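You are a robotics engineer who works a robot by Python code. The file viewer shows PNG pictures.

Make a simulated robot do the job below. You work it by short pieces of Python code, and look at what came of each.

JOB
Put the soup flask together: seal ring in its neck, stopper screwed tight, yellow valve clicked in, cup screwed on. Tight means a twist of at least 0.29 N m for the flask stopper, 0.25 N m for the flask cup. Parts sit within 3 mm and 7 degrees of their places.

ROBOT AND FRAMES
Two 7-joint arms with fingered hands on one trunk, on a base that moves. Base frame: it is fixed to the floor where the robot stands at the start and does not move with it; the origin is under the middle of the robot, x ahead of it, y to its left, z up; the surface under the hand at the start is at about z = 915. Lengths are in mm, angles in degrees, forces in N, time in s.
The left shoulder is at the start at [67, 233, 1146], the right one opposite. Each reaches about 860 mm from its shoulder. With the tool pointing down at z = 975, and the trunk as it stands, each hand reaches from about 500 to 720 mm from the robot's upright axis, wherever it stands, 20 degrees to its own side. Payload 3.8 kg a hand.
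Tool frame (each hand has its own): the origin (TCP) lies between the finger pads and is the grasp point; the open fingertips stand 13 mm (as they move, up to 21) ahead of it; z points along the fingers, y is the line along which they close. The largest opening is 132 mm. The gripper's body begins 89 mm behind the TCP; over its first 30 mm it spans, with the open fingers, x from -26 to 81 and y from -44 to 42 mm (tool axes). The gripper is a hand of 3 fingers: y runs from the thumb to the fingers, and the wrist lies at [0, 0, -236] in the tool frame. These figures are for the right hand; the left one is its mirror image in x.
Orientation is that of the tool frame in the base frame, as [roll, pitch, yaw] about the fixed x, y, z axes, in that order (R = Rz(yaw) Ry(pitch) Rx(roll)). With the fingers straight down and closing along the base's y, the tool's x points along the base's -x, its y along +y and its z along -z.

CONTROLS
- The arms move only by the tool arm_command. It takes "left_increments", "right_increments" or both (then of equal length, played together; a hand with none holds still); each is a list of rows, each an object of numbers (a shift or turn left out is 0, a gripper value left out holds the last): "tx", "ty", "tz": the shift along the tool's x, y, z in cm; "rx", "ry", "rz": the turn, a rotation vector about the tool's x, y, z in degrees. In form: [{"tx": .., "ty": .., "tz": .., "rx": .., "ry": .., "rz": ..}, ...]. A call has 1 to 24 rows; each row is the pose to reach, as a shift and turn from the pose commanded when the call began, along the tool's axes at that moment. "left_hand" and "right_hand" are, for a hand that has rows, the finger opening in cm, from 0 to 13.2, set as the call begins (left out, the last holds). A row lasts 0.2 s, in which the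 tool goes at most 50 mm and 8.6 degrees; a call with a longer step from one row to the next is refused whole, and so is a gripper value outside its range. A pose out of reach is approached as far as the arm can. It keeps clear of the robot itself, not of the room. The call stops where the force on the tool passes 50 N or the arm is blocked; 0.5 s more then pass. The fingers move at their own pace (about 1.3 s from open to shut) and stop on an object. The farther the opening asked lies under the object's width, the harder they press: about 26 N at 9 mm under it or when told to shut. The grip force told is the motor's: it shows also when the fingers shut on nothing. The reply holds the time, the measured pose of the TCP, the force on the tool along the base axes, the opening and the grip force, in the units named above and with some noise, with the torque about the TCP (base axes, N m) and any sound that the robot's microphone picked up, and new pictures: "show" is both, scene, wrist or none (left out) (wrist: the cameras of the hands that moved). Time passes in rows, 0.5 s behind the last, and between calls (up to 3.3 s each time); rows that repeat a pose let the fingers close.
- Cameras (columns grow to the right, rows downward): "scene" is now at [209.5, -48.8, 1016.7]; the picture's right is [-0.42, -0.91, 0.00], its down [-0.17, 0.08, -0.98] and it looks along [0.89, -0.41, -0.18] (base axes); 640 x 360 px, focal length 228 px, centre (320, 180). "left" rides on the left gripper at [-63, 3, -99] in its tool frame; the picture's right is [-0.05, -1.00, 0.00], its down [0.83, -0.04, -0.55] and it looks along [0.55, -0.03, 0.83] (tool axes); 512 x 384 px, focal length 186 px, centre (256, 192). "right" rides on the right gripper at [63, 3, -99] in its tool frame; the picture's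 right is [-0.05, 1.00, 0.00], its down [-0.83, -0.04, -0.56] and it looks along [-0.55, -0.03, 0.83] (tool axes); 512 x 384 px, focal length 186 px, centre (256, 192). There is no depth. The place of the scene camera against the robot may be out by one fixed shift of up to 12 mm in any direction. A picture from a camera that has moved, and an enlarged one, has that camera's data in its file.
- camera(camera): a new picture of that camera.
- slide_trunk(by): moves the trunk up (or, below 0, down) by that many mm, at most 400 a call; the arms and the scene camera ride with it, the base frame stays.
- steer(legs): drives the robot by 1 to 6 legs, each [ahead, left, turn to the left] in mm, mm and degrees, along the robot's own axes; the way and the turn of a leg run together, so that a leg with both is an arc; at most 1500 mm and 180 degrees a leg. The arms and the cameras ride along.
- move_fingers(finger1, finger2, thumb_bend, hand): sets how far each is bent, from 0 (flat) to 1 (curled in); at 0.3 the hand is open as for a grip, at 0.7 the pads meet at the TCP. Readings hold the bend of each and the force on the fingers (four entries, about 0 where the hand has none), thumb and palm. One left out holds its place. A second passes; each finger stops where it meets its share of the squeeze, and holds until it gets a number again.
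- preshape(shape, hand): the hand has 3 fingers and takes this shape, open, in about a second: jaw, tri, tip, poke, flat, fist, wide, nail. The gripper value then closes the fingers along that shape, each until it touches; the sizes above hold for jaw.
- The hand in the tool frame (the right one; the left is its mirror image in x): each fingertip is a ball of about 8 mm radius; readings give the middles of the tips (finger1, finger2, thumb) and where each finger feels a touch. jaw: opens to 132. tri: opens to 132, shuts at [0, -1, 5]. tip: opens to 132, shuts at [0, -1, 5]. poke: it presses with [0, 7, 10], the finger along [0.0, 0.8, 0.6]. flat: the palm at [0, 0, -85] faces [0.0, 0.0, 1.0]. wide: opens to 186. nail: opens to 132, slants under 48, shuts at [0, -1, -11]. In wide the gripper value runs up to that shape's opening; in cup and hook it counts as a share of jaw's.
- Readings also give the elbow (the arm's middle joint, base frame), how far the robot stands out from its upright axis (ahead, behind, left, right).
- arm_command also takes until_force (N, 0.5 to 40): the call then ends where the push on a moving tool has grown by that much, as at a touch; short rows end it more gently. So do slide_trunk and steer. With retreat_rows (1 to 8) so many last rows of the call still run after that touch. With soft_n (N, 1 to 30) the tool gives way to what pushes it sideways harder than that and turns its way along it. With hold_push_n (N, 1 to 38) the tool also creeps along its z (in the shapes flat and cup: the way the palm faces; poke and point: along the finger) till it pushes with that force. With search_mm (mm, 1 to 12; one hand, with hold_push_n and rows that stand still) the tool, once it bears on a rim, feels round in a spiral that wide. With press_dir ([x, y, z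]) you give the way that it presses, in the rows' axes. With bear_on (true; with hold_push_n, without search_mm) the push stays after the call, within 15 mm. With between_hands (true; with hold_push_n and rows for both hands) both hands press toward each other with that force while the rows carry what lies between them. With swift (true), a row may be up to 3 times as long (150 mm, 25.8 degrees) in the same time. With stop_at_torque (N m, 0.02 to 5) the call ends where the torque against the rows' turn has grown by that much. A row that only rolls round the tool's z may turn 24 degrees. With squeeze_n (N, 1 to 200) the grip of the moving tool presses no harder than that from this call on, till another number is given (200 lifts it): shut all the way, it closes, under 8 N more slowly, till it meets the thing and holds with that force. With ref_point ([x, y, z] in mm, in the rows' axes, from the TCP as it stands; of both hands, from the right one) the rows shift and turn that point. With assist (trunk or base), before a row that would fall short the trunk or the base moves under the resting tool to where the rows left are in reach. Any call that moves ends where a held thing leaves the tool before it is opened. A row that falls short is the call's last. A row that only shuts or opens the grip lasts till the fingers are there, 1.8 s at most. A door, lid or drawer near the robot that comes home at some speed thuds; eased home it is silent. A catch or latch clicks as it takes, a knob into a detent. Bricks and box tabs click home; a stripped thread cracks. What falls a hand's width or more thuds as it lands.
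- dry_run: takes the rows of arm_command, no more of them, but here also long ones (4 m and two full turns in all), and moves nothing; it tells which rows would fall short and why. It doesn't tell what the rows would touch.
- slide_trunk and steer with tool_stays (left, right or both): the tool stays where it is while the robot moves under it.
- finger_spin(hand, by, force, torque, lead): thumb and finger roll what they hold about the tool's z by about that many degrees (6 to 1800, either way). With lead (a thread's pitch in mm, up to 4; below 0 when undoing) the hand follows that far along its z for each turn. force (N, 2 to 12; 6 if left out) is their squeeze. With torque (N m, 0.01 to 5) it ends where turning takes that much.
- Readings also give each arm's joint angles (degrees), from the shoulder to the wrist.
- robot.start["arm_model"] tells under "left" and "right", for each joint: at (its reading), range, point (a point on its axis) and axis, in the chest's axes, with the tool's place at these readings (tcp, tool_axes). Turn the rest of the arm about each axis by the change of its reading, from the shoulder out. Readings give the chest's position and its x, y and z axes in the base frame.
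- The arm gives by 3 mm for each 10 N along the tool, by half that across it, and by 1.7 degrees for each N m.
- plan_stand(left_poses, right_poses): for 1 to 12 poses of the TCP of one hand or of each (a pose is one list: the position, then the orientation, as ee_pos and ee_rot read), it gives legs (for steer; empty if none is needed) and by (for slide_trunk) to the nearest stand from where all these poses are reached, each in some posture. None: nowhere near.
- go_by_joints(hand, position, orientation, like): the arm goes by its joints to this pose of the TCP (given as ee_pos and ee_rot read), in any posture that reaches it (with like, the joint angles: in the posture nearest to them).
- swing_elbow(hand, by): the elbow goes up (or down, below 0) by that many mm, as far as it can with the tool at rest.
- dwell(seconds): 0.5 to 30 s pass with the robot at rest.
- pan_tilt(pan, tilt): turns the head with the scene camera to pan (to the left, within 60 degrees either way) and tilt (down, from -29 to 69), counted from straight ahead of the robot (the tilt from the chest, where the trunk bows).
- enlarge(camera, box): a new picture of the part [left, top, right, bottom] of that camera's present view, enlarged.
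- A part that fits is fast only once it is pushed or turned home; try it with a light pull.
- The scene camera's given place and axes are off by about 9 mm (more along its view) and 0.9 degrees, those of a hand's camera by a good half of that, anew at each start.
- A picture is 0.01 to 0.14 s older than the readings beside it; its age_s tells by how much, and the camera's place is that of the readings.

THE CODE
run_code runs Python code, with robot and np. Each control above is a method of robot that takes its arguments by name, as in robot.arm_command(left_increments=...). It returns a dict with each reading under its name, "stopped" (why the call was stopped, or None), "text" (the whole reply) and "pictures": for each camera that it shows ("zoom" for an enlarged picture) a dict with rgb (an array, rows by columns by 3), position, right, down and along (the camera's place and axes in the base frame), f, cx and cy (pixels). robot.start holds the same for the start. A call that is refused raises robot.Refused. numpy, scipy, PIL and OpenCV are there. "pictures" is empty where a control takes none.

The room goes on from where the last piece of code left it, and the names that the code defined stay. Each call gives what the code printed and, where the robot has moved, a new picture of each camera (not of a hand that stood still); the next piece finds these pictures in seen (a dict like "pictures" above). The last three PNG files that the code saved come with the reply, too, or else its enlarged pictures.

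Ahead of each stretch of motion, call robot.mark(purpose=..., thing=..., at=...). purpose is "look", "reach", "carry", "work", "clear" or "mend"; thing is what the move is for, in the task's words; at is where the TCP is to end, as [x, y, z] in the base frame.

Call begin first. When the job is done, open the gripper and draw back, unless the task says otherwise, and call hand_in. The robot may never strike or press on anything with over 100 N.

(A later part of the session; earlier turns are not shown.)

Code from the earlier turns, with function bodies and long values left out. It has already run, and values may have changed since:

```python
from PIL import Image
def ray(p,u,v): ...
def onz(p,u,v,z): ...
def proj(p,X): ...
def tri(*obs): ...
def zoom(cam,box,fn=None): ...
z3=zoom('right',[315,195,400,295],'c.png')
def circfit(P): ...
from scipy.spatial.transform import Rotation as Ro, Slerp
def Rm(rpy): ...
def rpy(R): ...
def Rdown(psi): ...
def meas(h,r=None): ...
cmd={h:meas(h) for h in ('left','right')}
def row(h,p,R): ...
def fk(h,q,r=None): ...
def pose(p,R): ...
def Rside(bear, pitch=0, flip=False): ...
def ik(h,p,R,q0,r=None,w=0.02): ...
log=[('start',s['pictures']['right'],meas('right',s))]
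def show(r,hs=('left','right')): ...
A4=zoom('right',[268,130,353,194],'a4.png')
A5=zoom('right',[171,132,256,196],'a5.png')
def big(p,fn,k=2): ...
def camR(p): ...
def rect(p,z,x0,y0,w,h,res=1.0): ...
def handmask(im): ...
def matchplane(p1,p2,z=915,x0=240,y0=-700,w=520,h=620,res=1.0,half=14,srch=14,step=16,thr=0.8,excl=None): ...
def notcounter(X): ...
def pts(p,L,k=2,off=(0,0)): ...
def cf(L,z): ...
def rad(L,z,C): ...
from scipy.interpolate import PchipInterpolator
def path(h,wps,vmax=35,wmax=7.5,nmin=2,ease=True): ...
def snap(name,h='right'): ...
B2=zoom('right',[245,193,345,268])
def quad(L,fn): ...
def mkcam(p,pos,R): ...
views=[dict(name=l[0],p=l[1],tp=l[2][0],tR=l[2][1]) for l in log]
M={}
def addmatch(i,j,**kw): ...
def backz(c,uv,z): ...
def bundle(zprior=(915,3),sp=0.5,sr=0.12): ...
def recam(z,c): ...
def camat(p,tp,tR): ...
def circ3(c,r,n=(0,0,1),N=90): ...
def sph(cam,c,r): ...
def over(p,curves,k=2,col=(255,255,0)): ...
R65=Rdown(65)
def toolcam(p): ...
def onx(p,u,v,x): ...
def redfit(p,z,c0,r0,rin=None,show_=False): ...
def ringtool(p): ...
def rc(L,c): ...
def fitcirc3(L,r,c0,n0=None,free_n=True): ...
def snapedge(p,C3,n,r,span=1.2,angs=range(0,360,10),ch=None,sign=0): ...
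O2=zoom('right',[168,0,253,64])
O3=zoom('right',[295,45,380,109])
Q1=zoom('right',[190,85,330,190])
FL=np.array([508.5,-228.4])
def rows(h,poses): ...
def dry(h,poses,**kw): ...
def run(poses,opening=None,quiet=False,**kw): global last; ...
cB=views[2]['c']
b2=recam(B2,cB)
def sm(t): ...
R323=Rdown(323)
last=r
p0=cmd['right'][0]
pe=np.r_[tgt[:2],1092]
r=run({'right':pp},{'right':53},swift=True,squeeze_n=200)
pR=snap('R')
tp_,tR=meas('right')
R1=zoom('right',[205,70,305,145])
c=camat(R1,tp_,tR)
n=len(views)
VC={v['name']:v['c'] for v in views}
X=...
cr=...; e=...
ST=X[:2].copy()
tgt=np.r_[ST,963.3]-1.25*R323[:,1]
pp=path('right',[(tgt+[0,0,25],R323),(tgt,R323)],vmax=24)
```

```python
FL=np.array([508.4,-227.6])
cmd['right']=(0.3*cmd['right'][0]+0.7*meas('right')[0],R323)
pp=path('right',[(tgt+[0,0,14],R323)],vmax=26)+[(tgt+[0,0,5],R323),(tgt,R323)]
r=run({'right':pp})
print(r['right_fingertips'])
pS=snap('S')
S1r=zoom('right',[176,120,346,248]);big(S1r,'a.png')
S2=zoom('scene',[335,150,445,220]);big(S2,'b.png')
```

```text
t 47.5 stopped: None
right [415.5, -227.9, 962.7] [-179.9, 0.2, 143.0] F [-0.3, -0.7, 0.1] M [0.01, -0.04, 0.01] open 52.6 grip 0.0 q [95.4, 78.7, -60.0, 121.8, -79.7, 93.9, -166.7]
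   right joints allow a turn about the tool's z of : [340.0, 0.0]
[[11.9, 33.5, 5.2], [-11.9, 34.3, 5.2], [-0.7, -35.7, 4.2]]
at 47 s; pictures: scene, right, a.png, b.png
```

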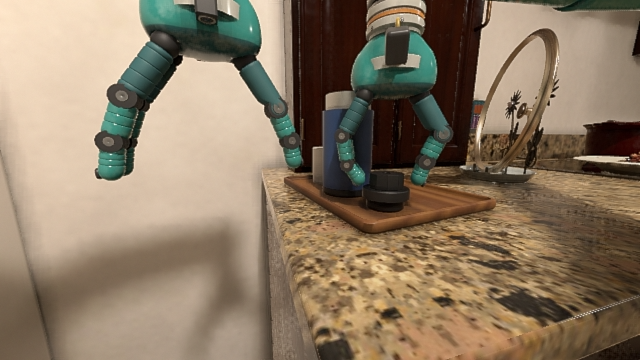

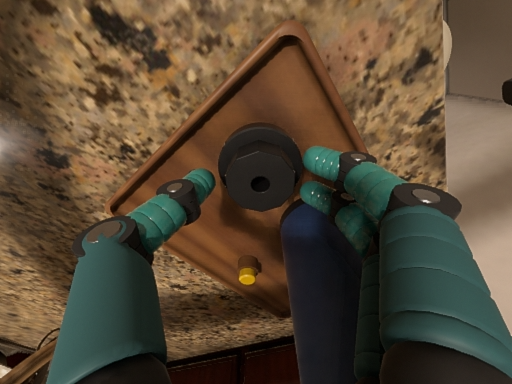

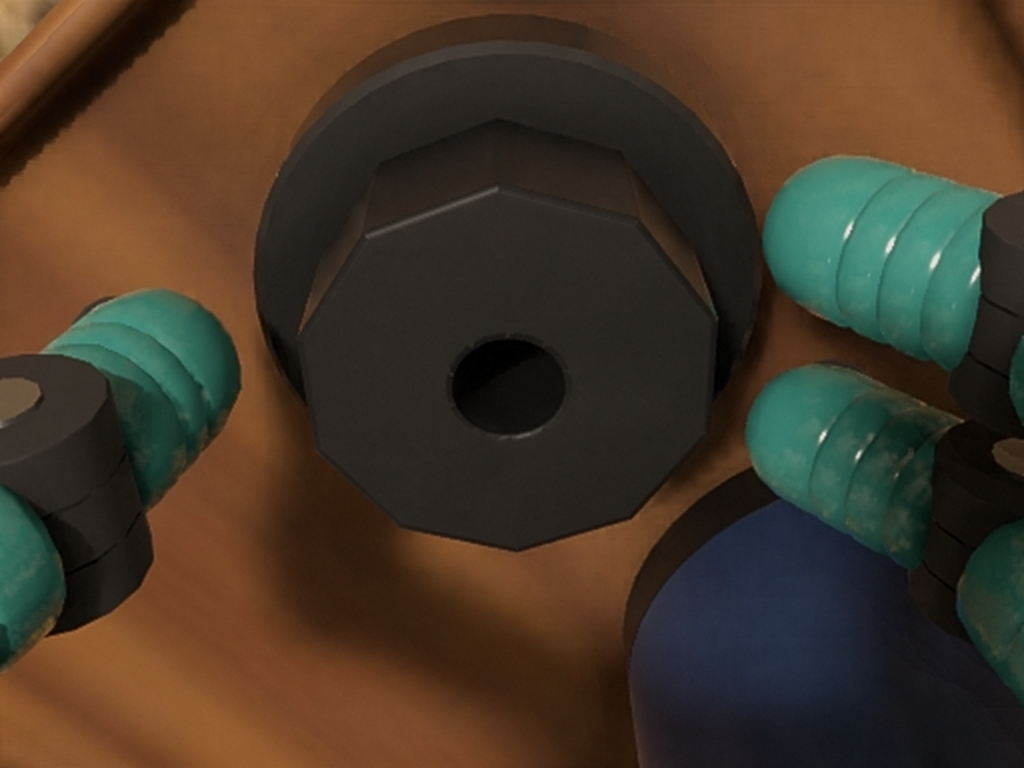

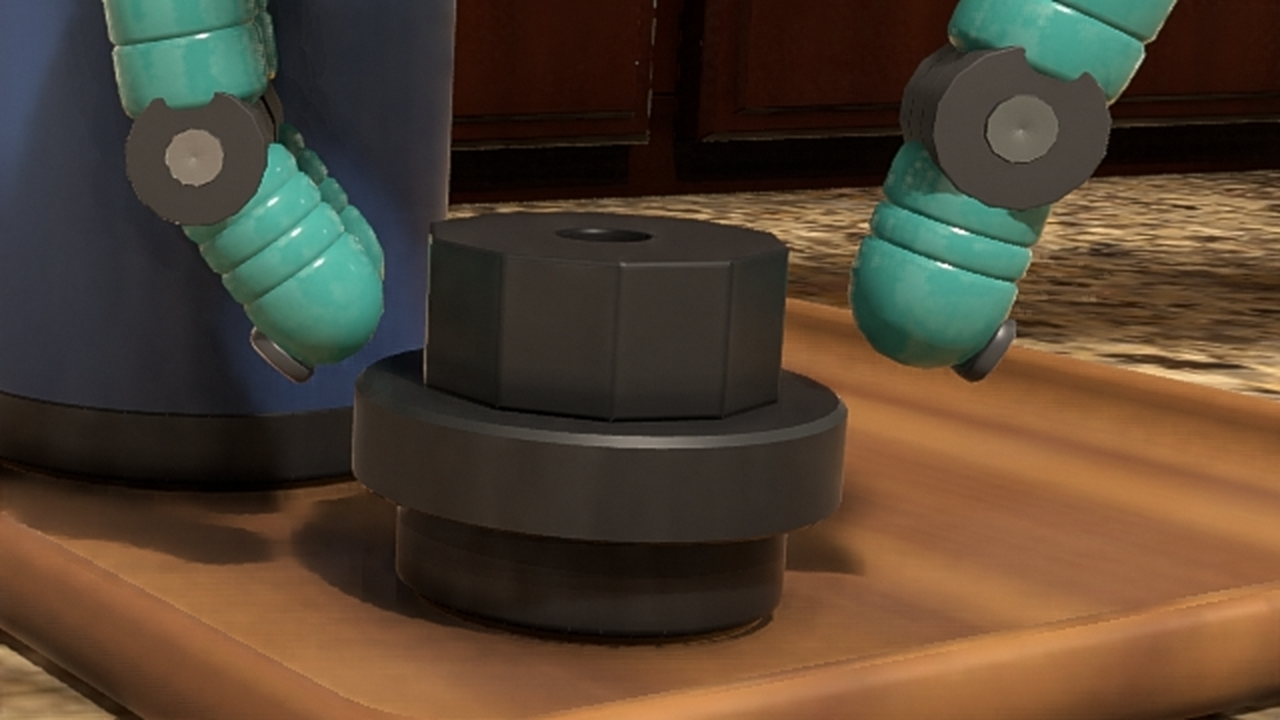

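```python
r=run({'right':[cmd['right']]*3},{'right':0},squeeze_n=200)
print(r['right_fingertips'],r['right_finger forces'])
T1=zoom('right',[176,120,346,248]);big(T1,'a.png')
CUP=np.array([603.,-254.])
def handballs(h,p,R,o):
    sx=1 if h=='right' else -1;B=[]
    yd=np.interp(o,[0,47,132],[24,42,75]);ym=np.interp(o,[0,47,132],[38,50,66])
    for x,sg in((12,1),(-12,1),(0,-1)):
        B+=[(x,sg*(o/2+8.5),5,9),(x,sg*yd,-17,12),(x,sg*(yd+ym)/2,-32,10),(x,sg*ym,-47,14),(x,sg*(ym+28)/2,-68,13)]
    B+=[(0,20,-110,28),(0,-20,-110,28),(0,0,-160,40),(0,0,-200,40),(0,0,-236,48),(sx*66,0,-105,20),(-sx*42,0,-108,16)]
    B=np.array(B,float);return p+B[:,:3]@R.T,B[:,3]
def cyl(P,rad_,c,r,z0,z1):
    d=np.linalg.norm(P[:,:2]-c,axis=1)-r;dz=np.maximum(P[:,2]-z1,z0-P[:,2])
    return (np.where((d>0)&(dz>0),np.hypot(d,dz),np.maximum(d,dz))-rad_).min()
def clear(PL,PR,oL,oR):
    for i,(a,b) in enumerate(zip(PL,PR)):
        A,ra=handballs('left',*a,oL);B,rb=handballs('right',*b,oR)
        hh=(np.linalg.norm(A[:,None]-B[None],axis=2)-ra[:,None]-rb[None]).min()
        print(i,a[0].round(),b[0].round(),'hands %.0f'%hh,'L-flask %.0f'%cyl(A,ra,FL,38.7,920,1070),'L-cup %.0f'%cyl(A,ra,CUP,37.5,920,992),'L low %.0f'%(A[:,2]-ra).min(),'R-flask %.0f'%cyl(B,rb,FL,38.7,920,1070))
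RL=Rside(-70,5);LG=np.r_[FL,1000]-4*RL[:,2]
cmd['left']=(meas('left')[0],Rdown(0))
N=22
slL=Slerp([0,1],Ro.from_matrix([Rdown(0),RL]))
pl=PchipInterpolator([0,0.45,0.68,1],[cmd['left'][0],[462,-85,1010],LG-80*RL[:,2],LG])
def ease(t): return 0.6*sm(t)+0.4*t
PL=[(pl(ease(t)),slL(min(1,ease(t)/0.72)).as_matrix()) for t in np.linspace(0,1,N+1)[1:]]
R305=Rdown(305);hov=np.r_[FL,1126]-1.25*R305[:,1]
pr=PchipInterpolator([0,0.3,0.55,0.72,1],[cmd['right'][0],cmd['right'][0]+[-3,0,90],[425,-228,1128],[470,-228,1134],hov])
PR=[(pr(ease(t)),Rdown(323-18*np.clip((ease(t)-0.5)/0.5,0,1))) for t in np.linspace(0,1,N+1)[1:]]
clear(PL,PR,108,33)
print(max(np.degrees(Ro.from_matrix(PL[i][1].T@PL[i+1][1]).magnitude()) for i in range(N-1)))
r=robot.dry_run(left_increments=rows('left',PL),right_increments=rows('right',PR));print(r['text'])
```

```text
t 49.0 stopped: None
right [415.6, -228.2, 962.7] [-179.9, 0.2, 143.0] F [0.0, -0.9, -0.1] M [0.01, -0.02, 0.01] open 32.5 grip 26.1 q [95.4, 78.8, -60.0, 121.8, -79.7, 93.9, -166.7]
   left_mean force : [-0.19, -0.02, 0.13]
   right_mean force : [0.19, -0.05, -0.05]
   right_touch : [[10.0, 19.6, 5.2], [-9.5, 19.4, 5.8], [-0.3, -19.1, 3.8]]
   right joints allow a turn about the tool's z of : [340.0, 0.0]
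[[11.9, 25.1, 5.6], [-11.7, 25.5, 5.6], [-0.4, -23.3, 3.4]] [12.4, 12.6, 0.1, 0.0, 24.7, 0.1]
0 [438. -40. 989.] [ 415. -228.  970.] hands 53 L-flask 92 L-cup 175 L low 973 R-flask 11
1 [440. -41. 992.] [ 414. -228.  978.] hands 54 L-flask 93 L-cup 177 L low 973 R-flask 11
2 [441. -42. 995.] [ 414. -228.  989.] hands 55 L-flask 95 L-cup 179 L low 973 R-flask 12
3 [443. -44. 998.] [ 413. -228. 1001.] hands 56 L-flask 96 L-cup 179 L low 973 R-flask 12
4 [ 445.  -48. 1001.] [ 413. -228. 1014.] hands 58 L-flask 94 L-cup 179 L low 972 R-flask 13
5 [ 448.  -53. 1003.] [ 413. -228. 1029.] hands 60 L-flask 93 L-cup 179 L low 972 R-flask 13
6 [ 451.  -59. 1006.] [ 413. -228. 1045.] hands 62 L-flask 91 L-cup 179 L low 973 R-flask 17
7 [ 454.  -66. 1008.] [ 413. -228. 1062.] hands 66 L-flask 88 L-cup 178 L low 973 R-flask 18
8 [ 458.  -75. 1009.] [ 414. -228. 1082.] hands 74 L-flask 85 L-cup 177 L low 974 R-flask 24
9 [ 461.  -84. 1010.] [ 417. -228. 1104.] hands 84 L-flask 82 L-cup 175 L low 974 R-flask 32
10 [ 465.  -95. 1010.] [ 421. -228. 1121.] hands 94 L-flask 77 L-cup 162 L low 975 R-flask 43
11 [ 470. -112. 1009.] [ 426. -228. 1129.] hands 99 L-flask 68 L-cup 140 L low 977 R-flask 48
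12 [ 475. -131. 1008.] [ 440. -228. 1132.] hands 103 L-flask 59 L-cup 117 L low 979 R-flask 48
13 [ 479. -147. 1007.] [ 458. -228. 1133.] hands 110 L-flask 51 L-cup 97 L low 968 R-flask 49
14 [ 484. -161. 1007.] [ 472. -228. 1134.] hands 116 L-flask 42 L-cup 79 L low 958 R-flask 50
15 [ 488. -174. 1006.] [ 481. -228. 1134.] hands 106 L-flask 32 L-cup 65 L low 957 R-flask 50
16 [ 492. -186. 1005.] [ 489. -228. 1133.] hands 98 L-flask 25 L-cup 53 L low 956 R-flask 49
17 [ 496. -196. 1004.] [ 495. -228. 1132.] hands 90 L-flask 20 L-cup 42 L low 955 R-flask 48
18 [ 500. -205. 1003.] [ 500. -228. 1131.] hands 84 L-flask 17 L-cup 33 L low 954 R-flask 47
19 [ 503. -213. 1002.] [ 504. -228. 1129.] hands 78 L-flask 15 L-cup 25 L low 953 R-flask 45
20 [ 505. -219. 1001.] [ 506. -228. 1127.] hands 73 L-flask 15 L-cup 18 L low 953 R-flask 43
21 [ 507. -224. 1000.] [ 507. -228. 1126.] hands 70 L-flask 15 L-cup 13 L low 952 R-flask 42
8.657876263009195
every row is in reach
left fingertips at the last pose, as now bent (base frame): [[579.0, -205.0, 1012.0], [579.0, -203.0, 988.0], [439.0, -254.0, 1000.0]]
right fingertips at the last pose, as now bent (base frame): [[521.0, -204.0, 1120.0], [535.0, -223.0, 1121.0], [488.0, -242.0, 1122.0]]
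at 49 s; pictures: scene, right, a.png
```

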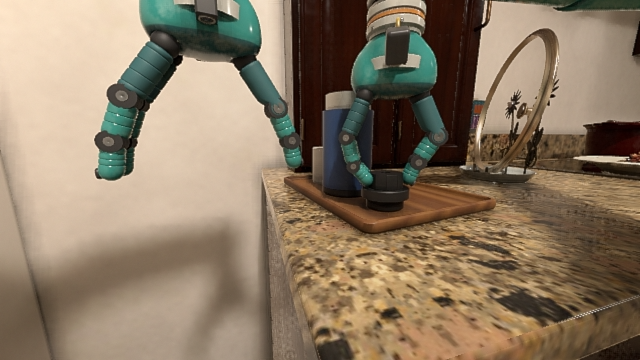

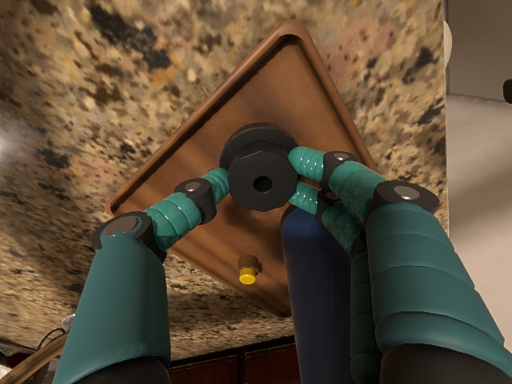

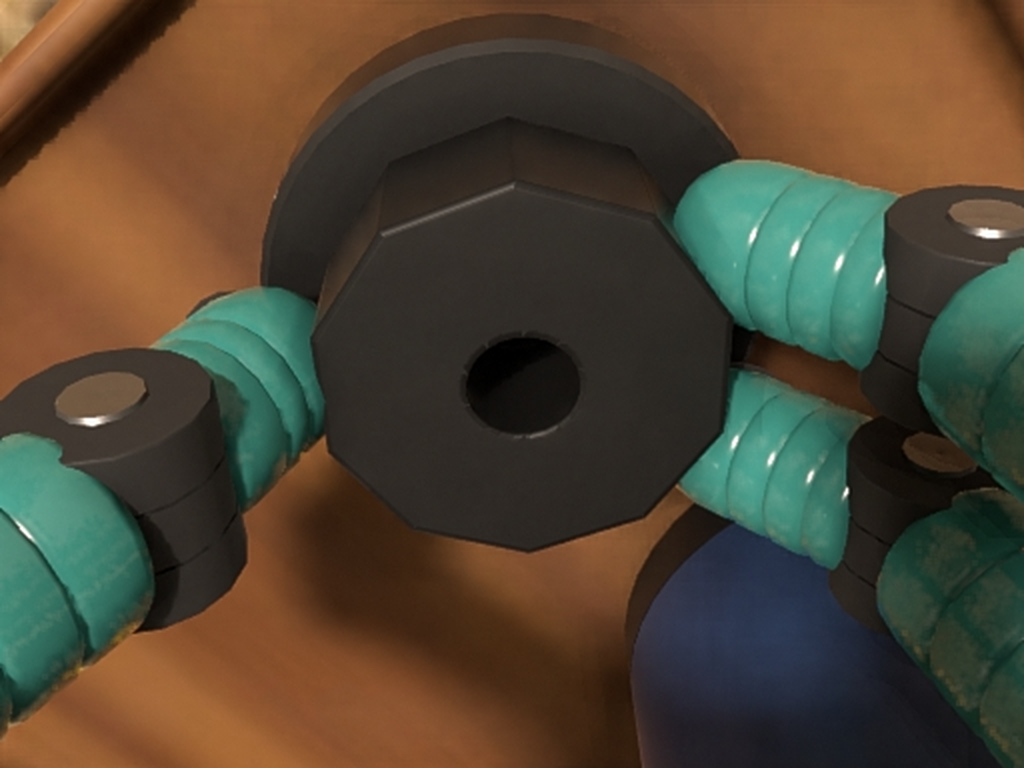

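```python
N=24
hov=np.r_[FL,1125]-R305@np.array([0.3,2.0,0])
pr=PchipInterpolator([0,0.3,0.55,0.72,1],[cmd['right'][0],cmd['right'][0]+[-3,0,90],[425,-228,1128],[470,-228,1134],hov])
PL=[(pl(ease(t)),slL(min(1,ease(t)/0.72)).as_matrix()) for t in np.linspace(0,1,N+1)[1:]]
PR=[(pr(ease(t)),Rdown(323-18*np.clip((ease(t)-0.5)/0.5,0,1))) for t in np.linspace(0,1,N+1)[1:]]
robot.mark(purpose='carry',thing='stopper',at=[float(hov[0]),float(hov[1]),1095.])
r=run({'left':PL,'right':PR},{'left':106})
print(r['left_fingertips'])
pU=snap('U');pUL=robot.camera(camera='left')['pictures']['left']
U1=zoom('right',[176,90,346,218]);big(U1,'a.png')
S2=zoom('scene',[290,40,410,125]);big(S2,'b.png')
```

```text
t 54.2 stopped: None
left [508.1, -225.2, 1001.5] [-178.0, 85.0, 112.0] F [0.5, 0.1, -0.3] M [0.02, 0.0, 0.03] open 103.5 grip 0.1 q [77.9, 27.1, -58.8, 99.1, -150.9, 18.4, -56.3]
right [506.5, -229.4, 1124.2] [-180.0, 0.1, 124.9] F [0.2, 0.3, -0.8] M [0.0, 0.0, -0.03] open 32.5 grip 25.7 q [120.5, 68.8, -67.7, 87.3, -71.4, 109.3, -165.0]
   right_touch : [[9.7, 20.6, 5.1], [-10.2, 20.3, 4.6], [-0.2, -19.6, 4.2]]
   left joints allow a turn about the tool's z of : [130.0, -190.0]
   right joints allow a turn about the tool's z of : [350.0, 0.0]
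[[-11.6, 61.3, 5.1], [12.5, 60.4, 4.8], [0.0, -62.5, 4.1]]
at 54 s; pictures: scene, right, left, a.png, b.png
```

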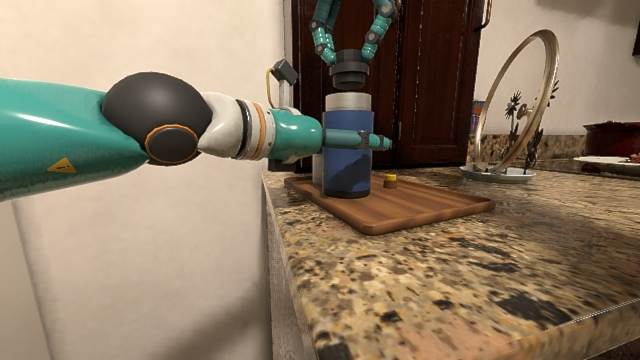

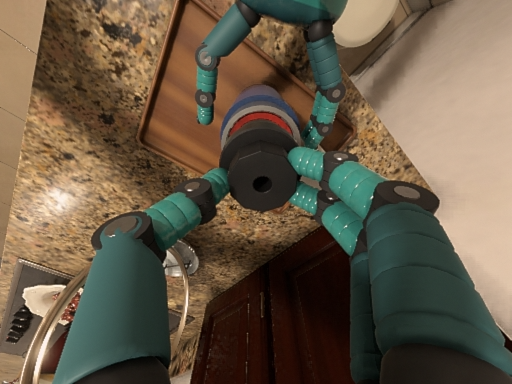

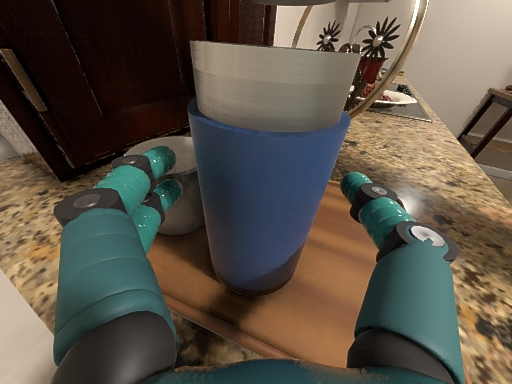

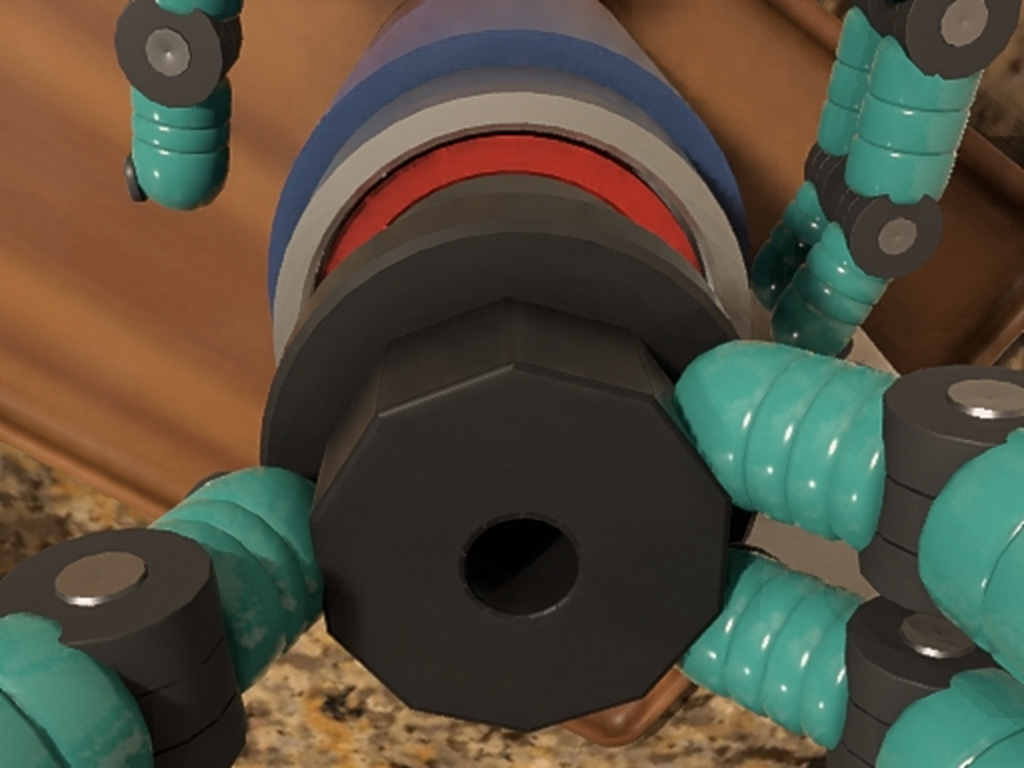

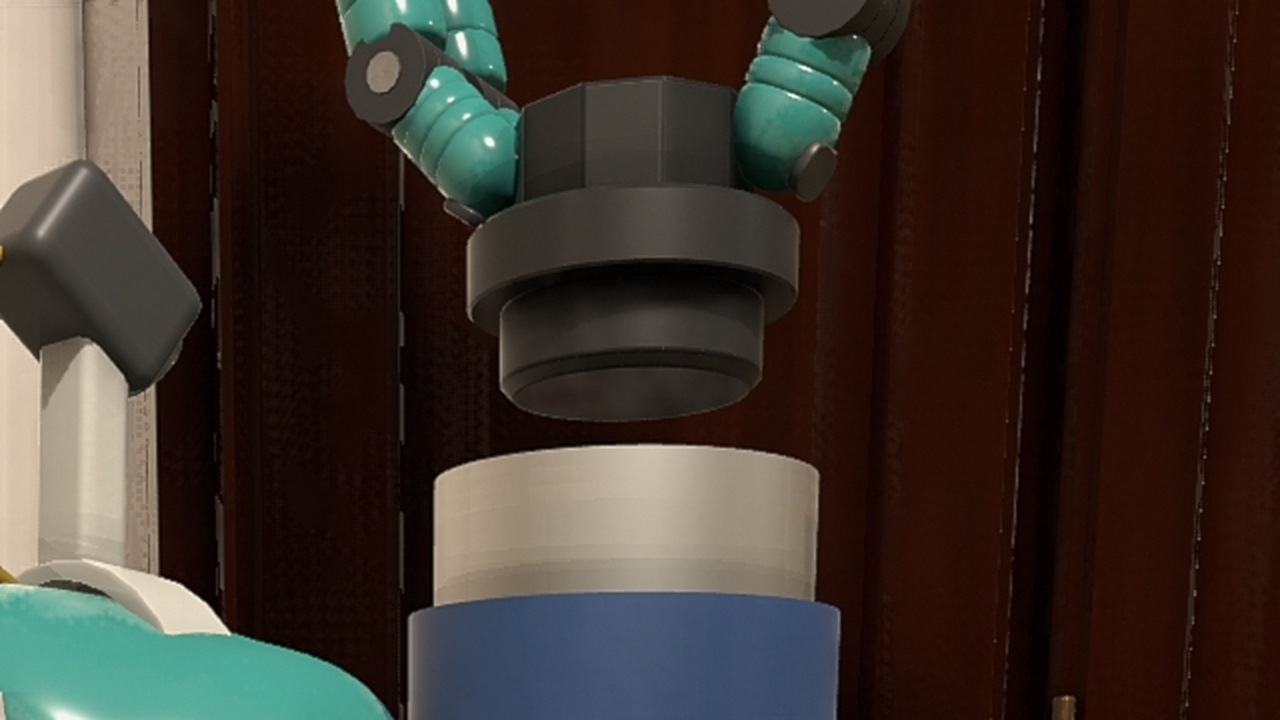

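```python
tp_,tR=meas('right');U2=zoom('right',[170,20,370,170]);c=camat(U2,tp_,tR)
lp,lR=meas('left');tips=[lp+lR@np.array(t) for t in last['left_fingertips']]
over(c,[sph(c,t,8) for t in tips]+[circ3(np.r_[FL,1069.6],33.5),circ3(np.r_[FL,1045],38.7)]).save('a.png')
print(lR.T@(np.r_[FL,1000]-lp))
g=toolcam(U1)
cr,_,e=fitcirc3(pts(g,[(515,91),(400,118),(625,117),(310,205),(712,205),(276,320),(750,310)]),33.5,[0,2,55],[0,0,1],False)
L=snapedge(g,cr,[0,0,1],33.5,0.6,range(-85,86,8));cr,_,e=fitcirc3(L,33.5,cr,[0,0,1],False);print('rim in tool',cr,e,tp_+tR@cr)
KV=[(514,365),(644,395),(728,497),(722,612),(643,697),(527,731),(413,707),(328,625),(311,520),(379,414)]
ck,tl,e=fitcirc3(pts(g,KV),20.7,[0,2,-3]);print('knob top',ck,tl,e)
cfl,_,e=fitcirc3(pts(g,[(515,219),(400,243),(630,246),(300,340),(710,325),(261,450),(754,512)]),28.0,[0,2,16],[0,0,1],False);print('flange',cfl,e)
# the side view of the valve
Vs=zoom('scene',[365,165,418,195]);big(Vs,'b.png')
```

```text
[ 1.29055476 -0.53468846  2.47963236]
rim in tool [ 0.46  2.29 55.85] [-0.09  0.03  0.03  0.    0.06  0.    0.03  0.    0.01 -0.02 -0.06  0.09
 -0.07 -0.07 -0.02  0.01  0.    0.07  0.03  0.04 -0.06] [ 508.17073192 -227.79246227 1068.34928221]
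knob top [ 0.59  2.2  -2.5 ] [-0.   0.2] [-0.02  0.04 -0.05  0.06 -0.05  0.01  0.04 -0.07  0.06 -0.02]
flange [ 0.08  1.45 17.74] [ 0.38  0.43  0.24 -0.54 -0.95  0.01  0.37]
at 54 s; pictures: a.png, b.png
```

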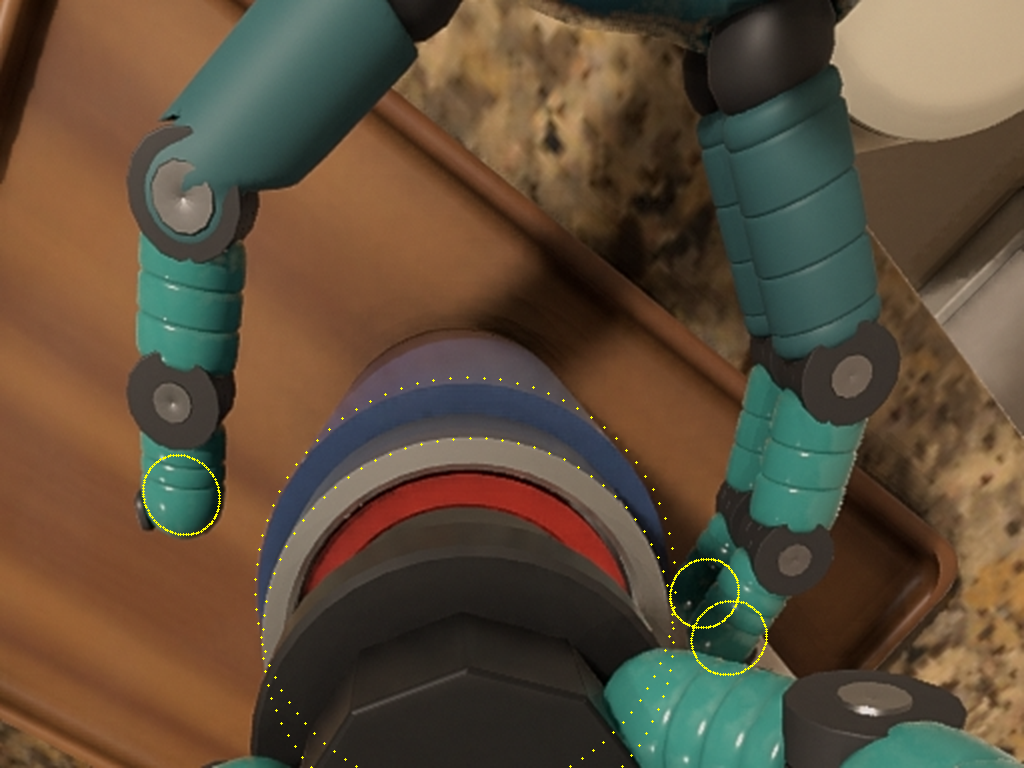

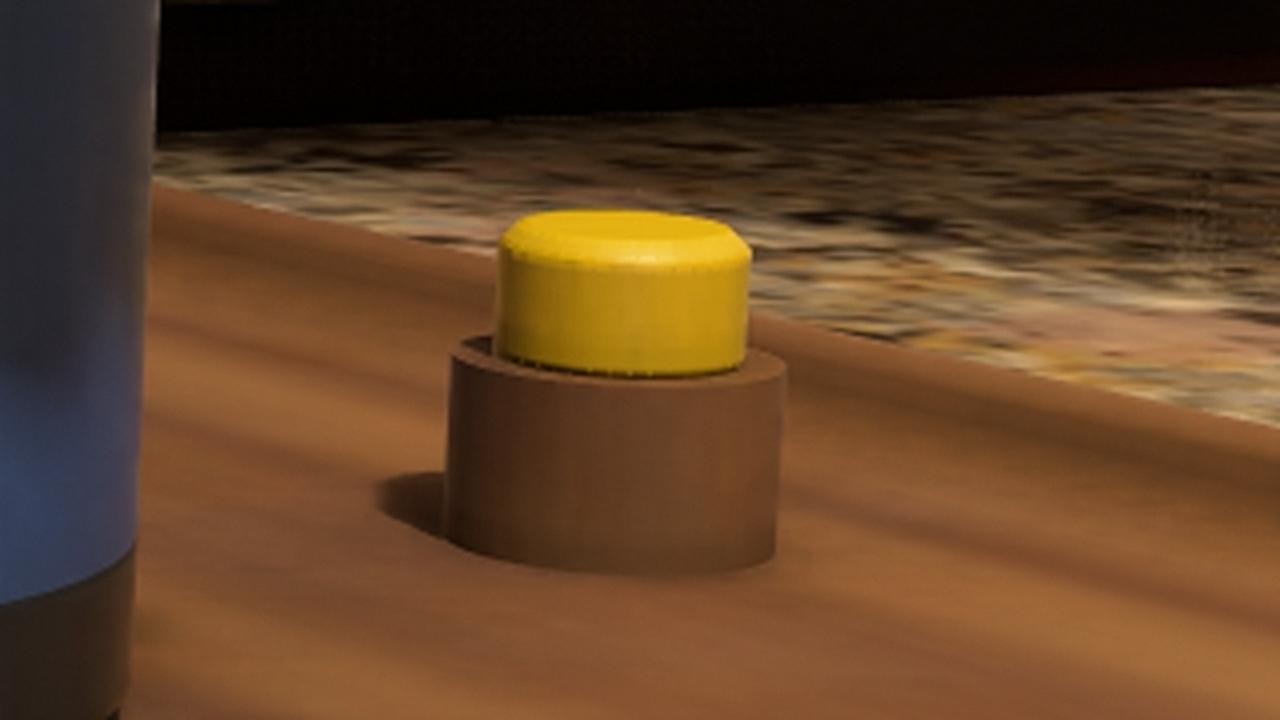

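```python
robot.mark(purpose='reach',thing='flask',at=[float(x) for x in LG])
r=run({'left':[cmd['left']]*3},{'left':0})
show(r,('right',));print(r['left_fingertips'],r['left_finger forces'])
U3=zoom('right',[176,90,346,218]);g=toolcam(U3)
L=snapedge(g,cr,[0,0,1],33.5,2.0,range(-85,86,8));cr2,_,e=fitcirc3(L,33.5,cr,[0,0,1],False);print('rim in tool',cr2,e)
over(g,[circ3(cr2,33.5)]).save('a.png')
S2=zoom('scene',[290,40,410,125]);big(S2,'b.png')
```

```text
t 56.6 stopped: None
left [508.2, -225.5, 1001.6] [-177.5, 85.1, 112.5] F [0.9, -0.9, 0.4] M [-0.04, -0.02, 0.02] open 68.2 grip 26.2 q [77.9, 27.0, -58.8, 99.1, -151.0, 18.4, -56.2]
   left_mean force : [0.45, -0.13, 0.0]
   left_touch : [[-11.7, 35.2, 3.9], [11.4, 35.8, 3.7], [0.2, -40.0, 3.0]]
   right_mean force : [-0.07, 0.06, -0.37]
   right_touch : [[9.6, 19.9, 4.8], [-9.6, 20.6, 5.0], [-0.3, -18.6, 4.0]]
   left joints allow a turn about the tool's z of : [130.0, -190.0]
t 56.6 stopped: None
right [506.6, -229.4, 1123.9] [-180.0, 0.1, 124.9] F [1.1, 1.0, 0.1] M [-0.03, -0.01, -0.01] open 32.5 grip 26.2 q [120.5, 68.8, -67.7, 87.3, -71.4, 109.3, -165.0]
   left_mean force : [0.45, -0.13, 0.0]
   left_touch : [[-11.7, 35.2, 3.9], [11.4, 35.8, 3.7], [0.2, -40.0, 3.0]]
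   right_mean force : [-0.07, 0.06, -0.37]
   right_touch : [[9.6, 19.9, 4.8], [-9.6, 20.6, 5.0], [-0.3, -18.6, 4.0]]
   left joints allow a turn about the tool's z of : [130.0, -190.0]
[[-12.4, 40.7, 5.9], [12.2, 41.3, 4.7], [-0.5, -44.6, 4.2]] [12.5, 12.6, 0.1, 0.0, 24.4, 0.0]
rim in tool [-0.45  2.48 66.52] [ 0.52  0.15 -0.21 -0.62 -1.01 -1.52  1.53  1.1   0.72  0.49  0.1  -0.15
 -0.26 -0.45 -0.51 -0.3  -0.4  -0.32 -0.14  0.06  0.92]
at 57 s; pictures: scene, left, a.png, b.png
```

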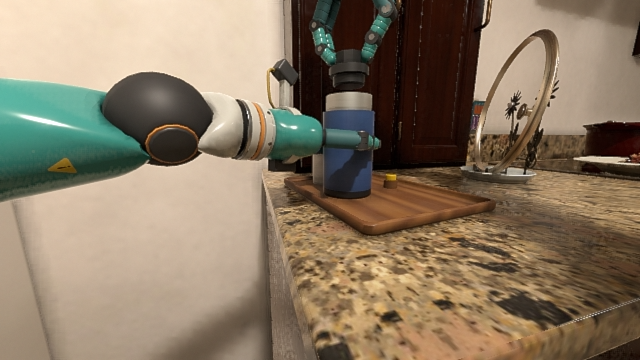

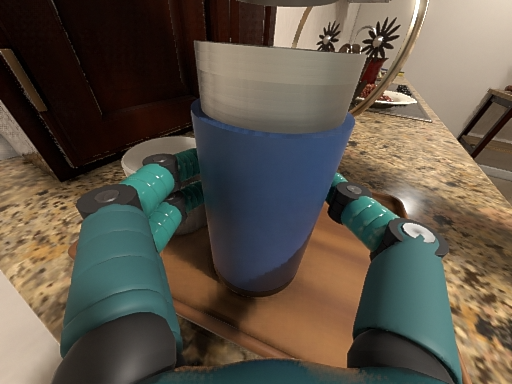

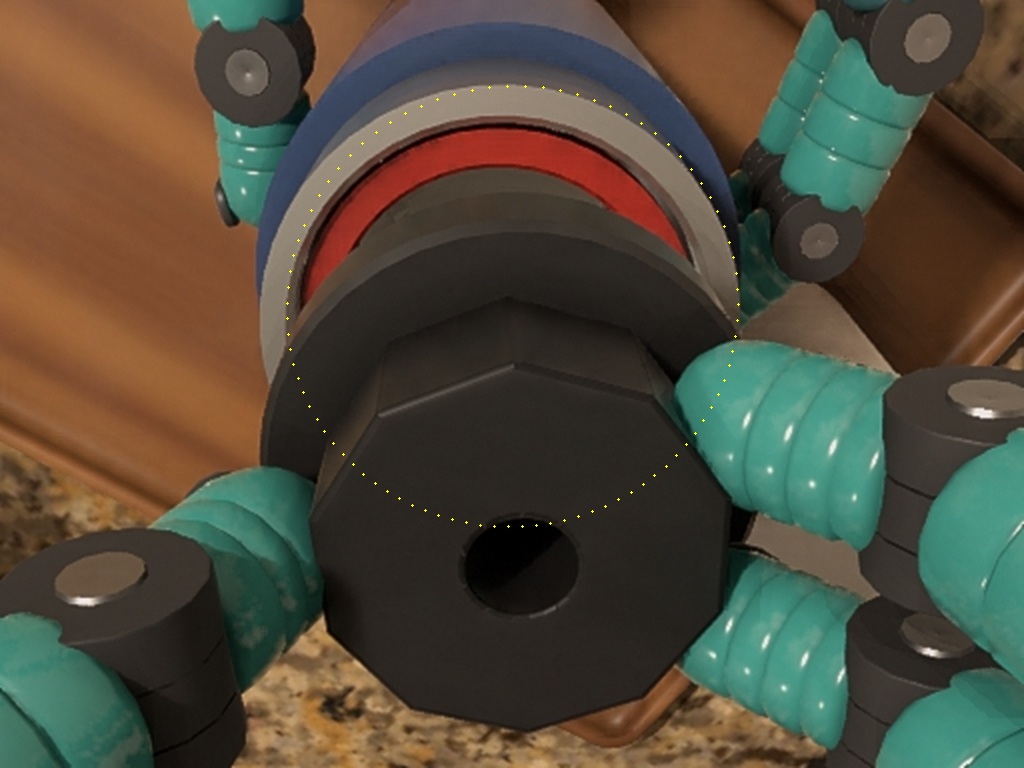

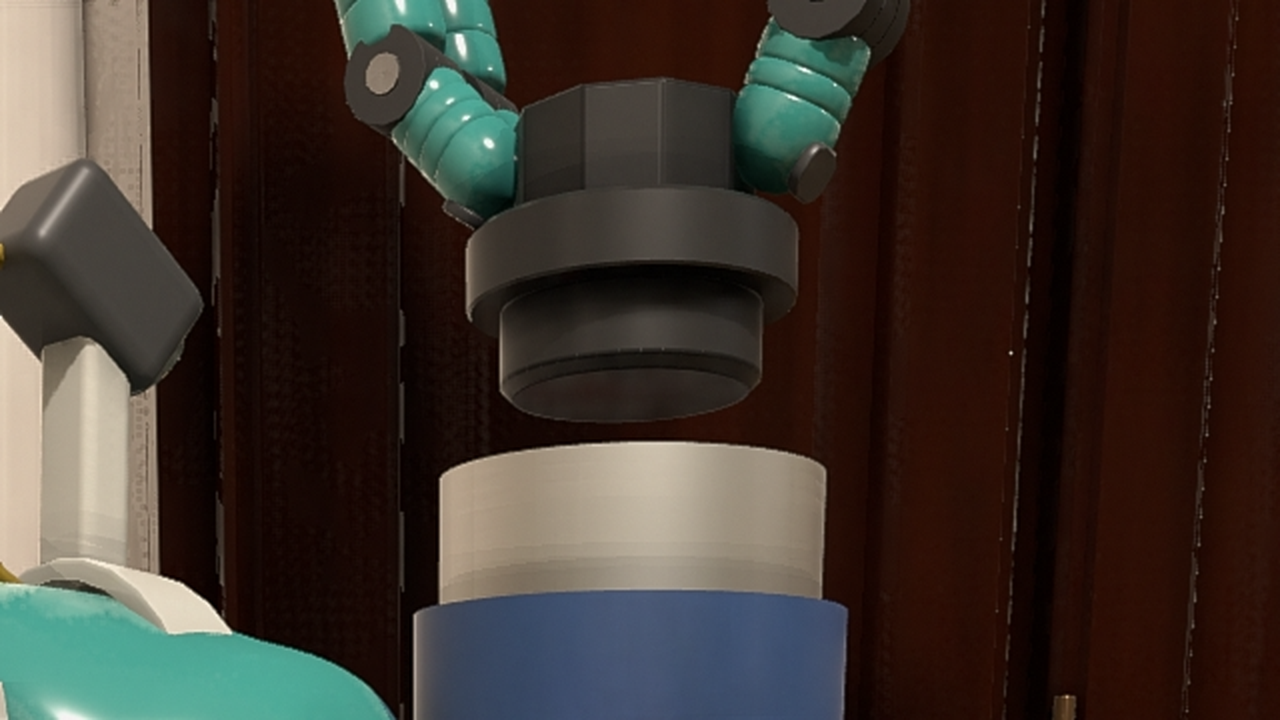

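```python
cr2,_,e=fitcirc3(pts(g,[(502,84),(387,111),(612,110),(297,198),(700,198),(261,320),(739,305)]),33.5,[0,2,55],[0,0,1],False);print(cr2,e)
L=snapedge(g,cr2,[0,0,1],33.5,0.5,range(-85,86,8));cr2,_,e=fitcirc3(L,33.5,cr2,[0,0,1],False);print('rim in tool',cr2,e)
over(g,[circ3(cr2,33.5)]).save('a.png')
print('shift base',tR@(cr2-cr))
pUL2=robot.camera(camera='left')['pictures']['left']
Image.fromarray(((pUL['rgb'].astype(int)-pUL2['rgb'])+128).clip(0,255).astype(np.uint8)).resize((1024,768)).save('b.png')
```

```text
[ 1.21  0.48 57.22] [ 0.07  0.17  0.16 -0.19 -0.5   0.01  0.27]
rim in tool [ 1.49  0.6  55.41] [-0.01  0.06  0.01 -0.12  0.09  0.12 -0.04 -0.04 -0.06 -0.09 -0.01  0.1
 -0.01 -0.03 -0.04  0.03  0.    0.07  0.08  0.03 -0.05 -0.09]
shift base [-1.9758054  -0.12154155  0.43820164]
at 57 s; pictures: a.png, b.png
```

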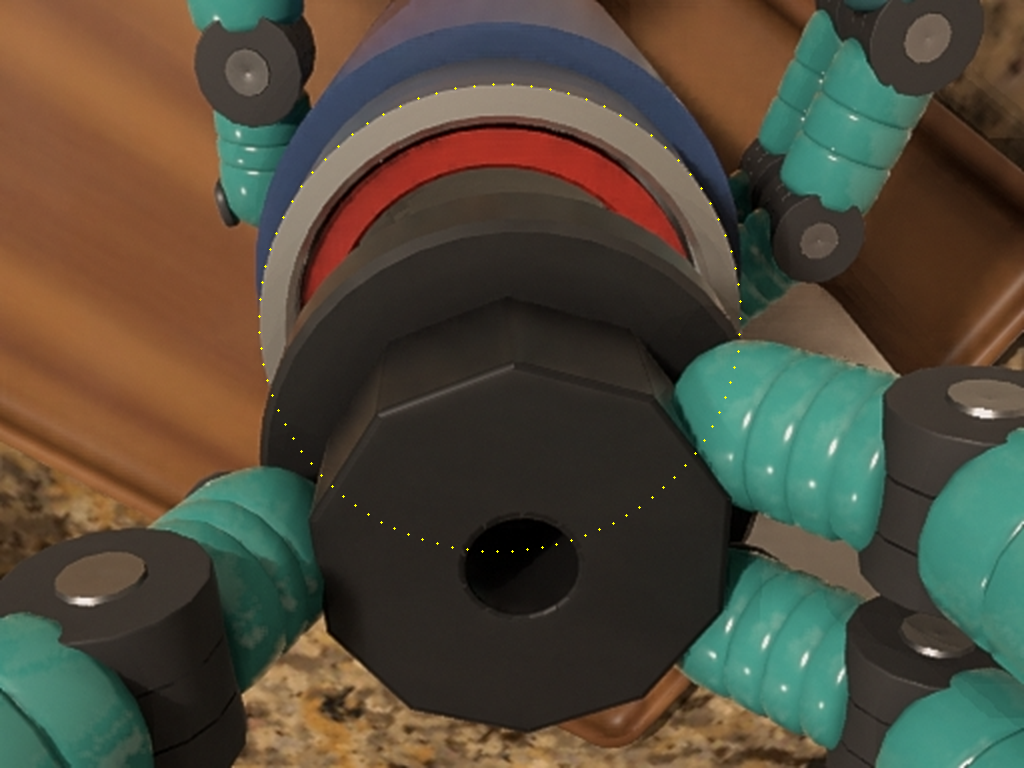

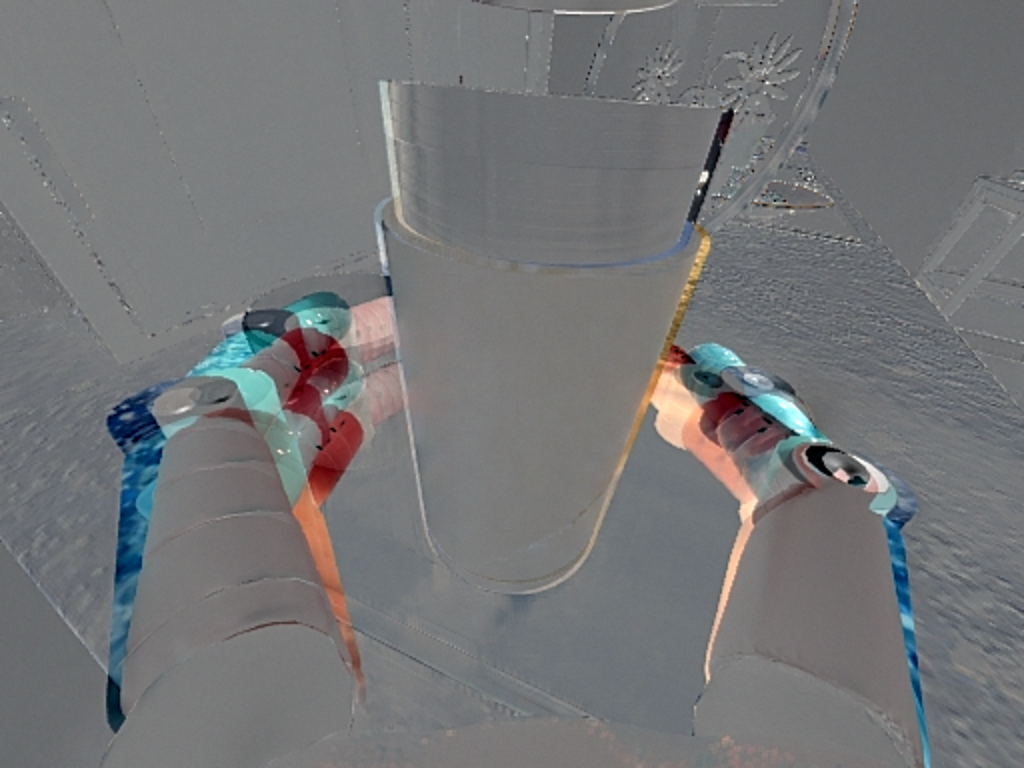

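```python
robot.mark(purpose='carry',thing='stopper',at=[505.,-229.5,1094.])
p=cmd['right'][0]+R305@np.array([0.9,-1.6,0]);z0=meas('right')[0][2]
pp=[(p+[0,0,-dz],R305) for dz in (3,7,11,14,17,20,22,24,25.5,27,28.5,30,31.5,33,34.5)]
r=run({'right':pp},until_force=5)
show(r,('left',));print('went down',z0-meas('right')[0][2])
V1=zoom('right',[176,90,346,218]);big(V1,'a.png')
S2=zoom('scene',[300,55,400,120]);big(S2,'b.png')
```

```text
t 60.1 stopped: stopped in row 15 (right hand): the force on the tool changed by as much as was asked; the commanded pose now lies on the row's line, as far along as the tool got
right [505.8, -229.8, 1097.4] [179.8, 0.0, 124.9] F [0.2, 0.3, 1.8] M [0.02, -0.08, 0.0] open 32.6 grip 25.5 q [117.1, 70.0, -67.6, 91.3, -72.5, 106.1, -163.7]
   left_touch : [[-11.5, 35.5, 3.9], [11.5, 36.4, 3.1], [0.1, -40.7, 2.4]]
   right_touch : [[9.4, 20.3, 4.5], [-10.1, 20.5, 5.2], [-0.2, -19.2, 4.3]]
   right joints allow a turn about the tool's z of : [340.0, -10.0]
   stopped in row 15 (right hand) : the force on the tool changed by as much as was asked; the commanded pose now lies on the row's line, as far along as the tool got
t 60.1 stopped: stopped in row 15 (right hand): the force on the tool changed by as much as was asked; the commanded pose now lies on the row's line, as far along as the tool got
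left [507.8, -225.2, 1001.5] [-177.2, 85.0, 112.7] F [-0.6, 1.1, -0.1] M [-0.03, 0.0, -0.01] open 68.2 grip 26.0 q [77.9, 27.1, -58.8, 99.1, -151.0, 18.4, -56.2]
   left_touch : [[-11.5, 35.5, 3.9], [11.5, 36.4, 3.1], [0.1, -40.7, 2.4]]
   right_touch : [[9.4, 20.3, 4.5], [-10.1, 20.5, 5.2], [-0.2, -19.2, 4.3]]
   right joints allow a turn about the tool's z of : [340.0, -10.0]
   stopped in row 15 (right hand) : the force on the tool changed by as much as was asked; the commanded pose now lies on the row's line, as far along as the tool got
went down 26.5
at 60 s; pictures: scene, right, a.png, b.png
```

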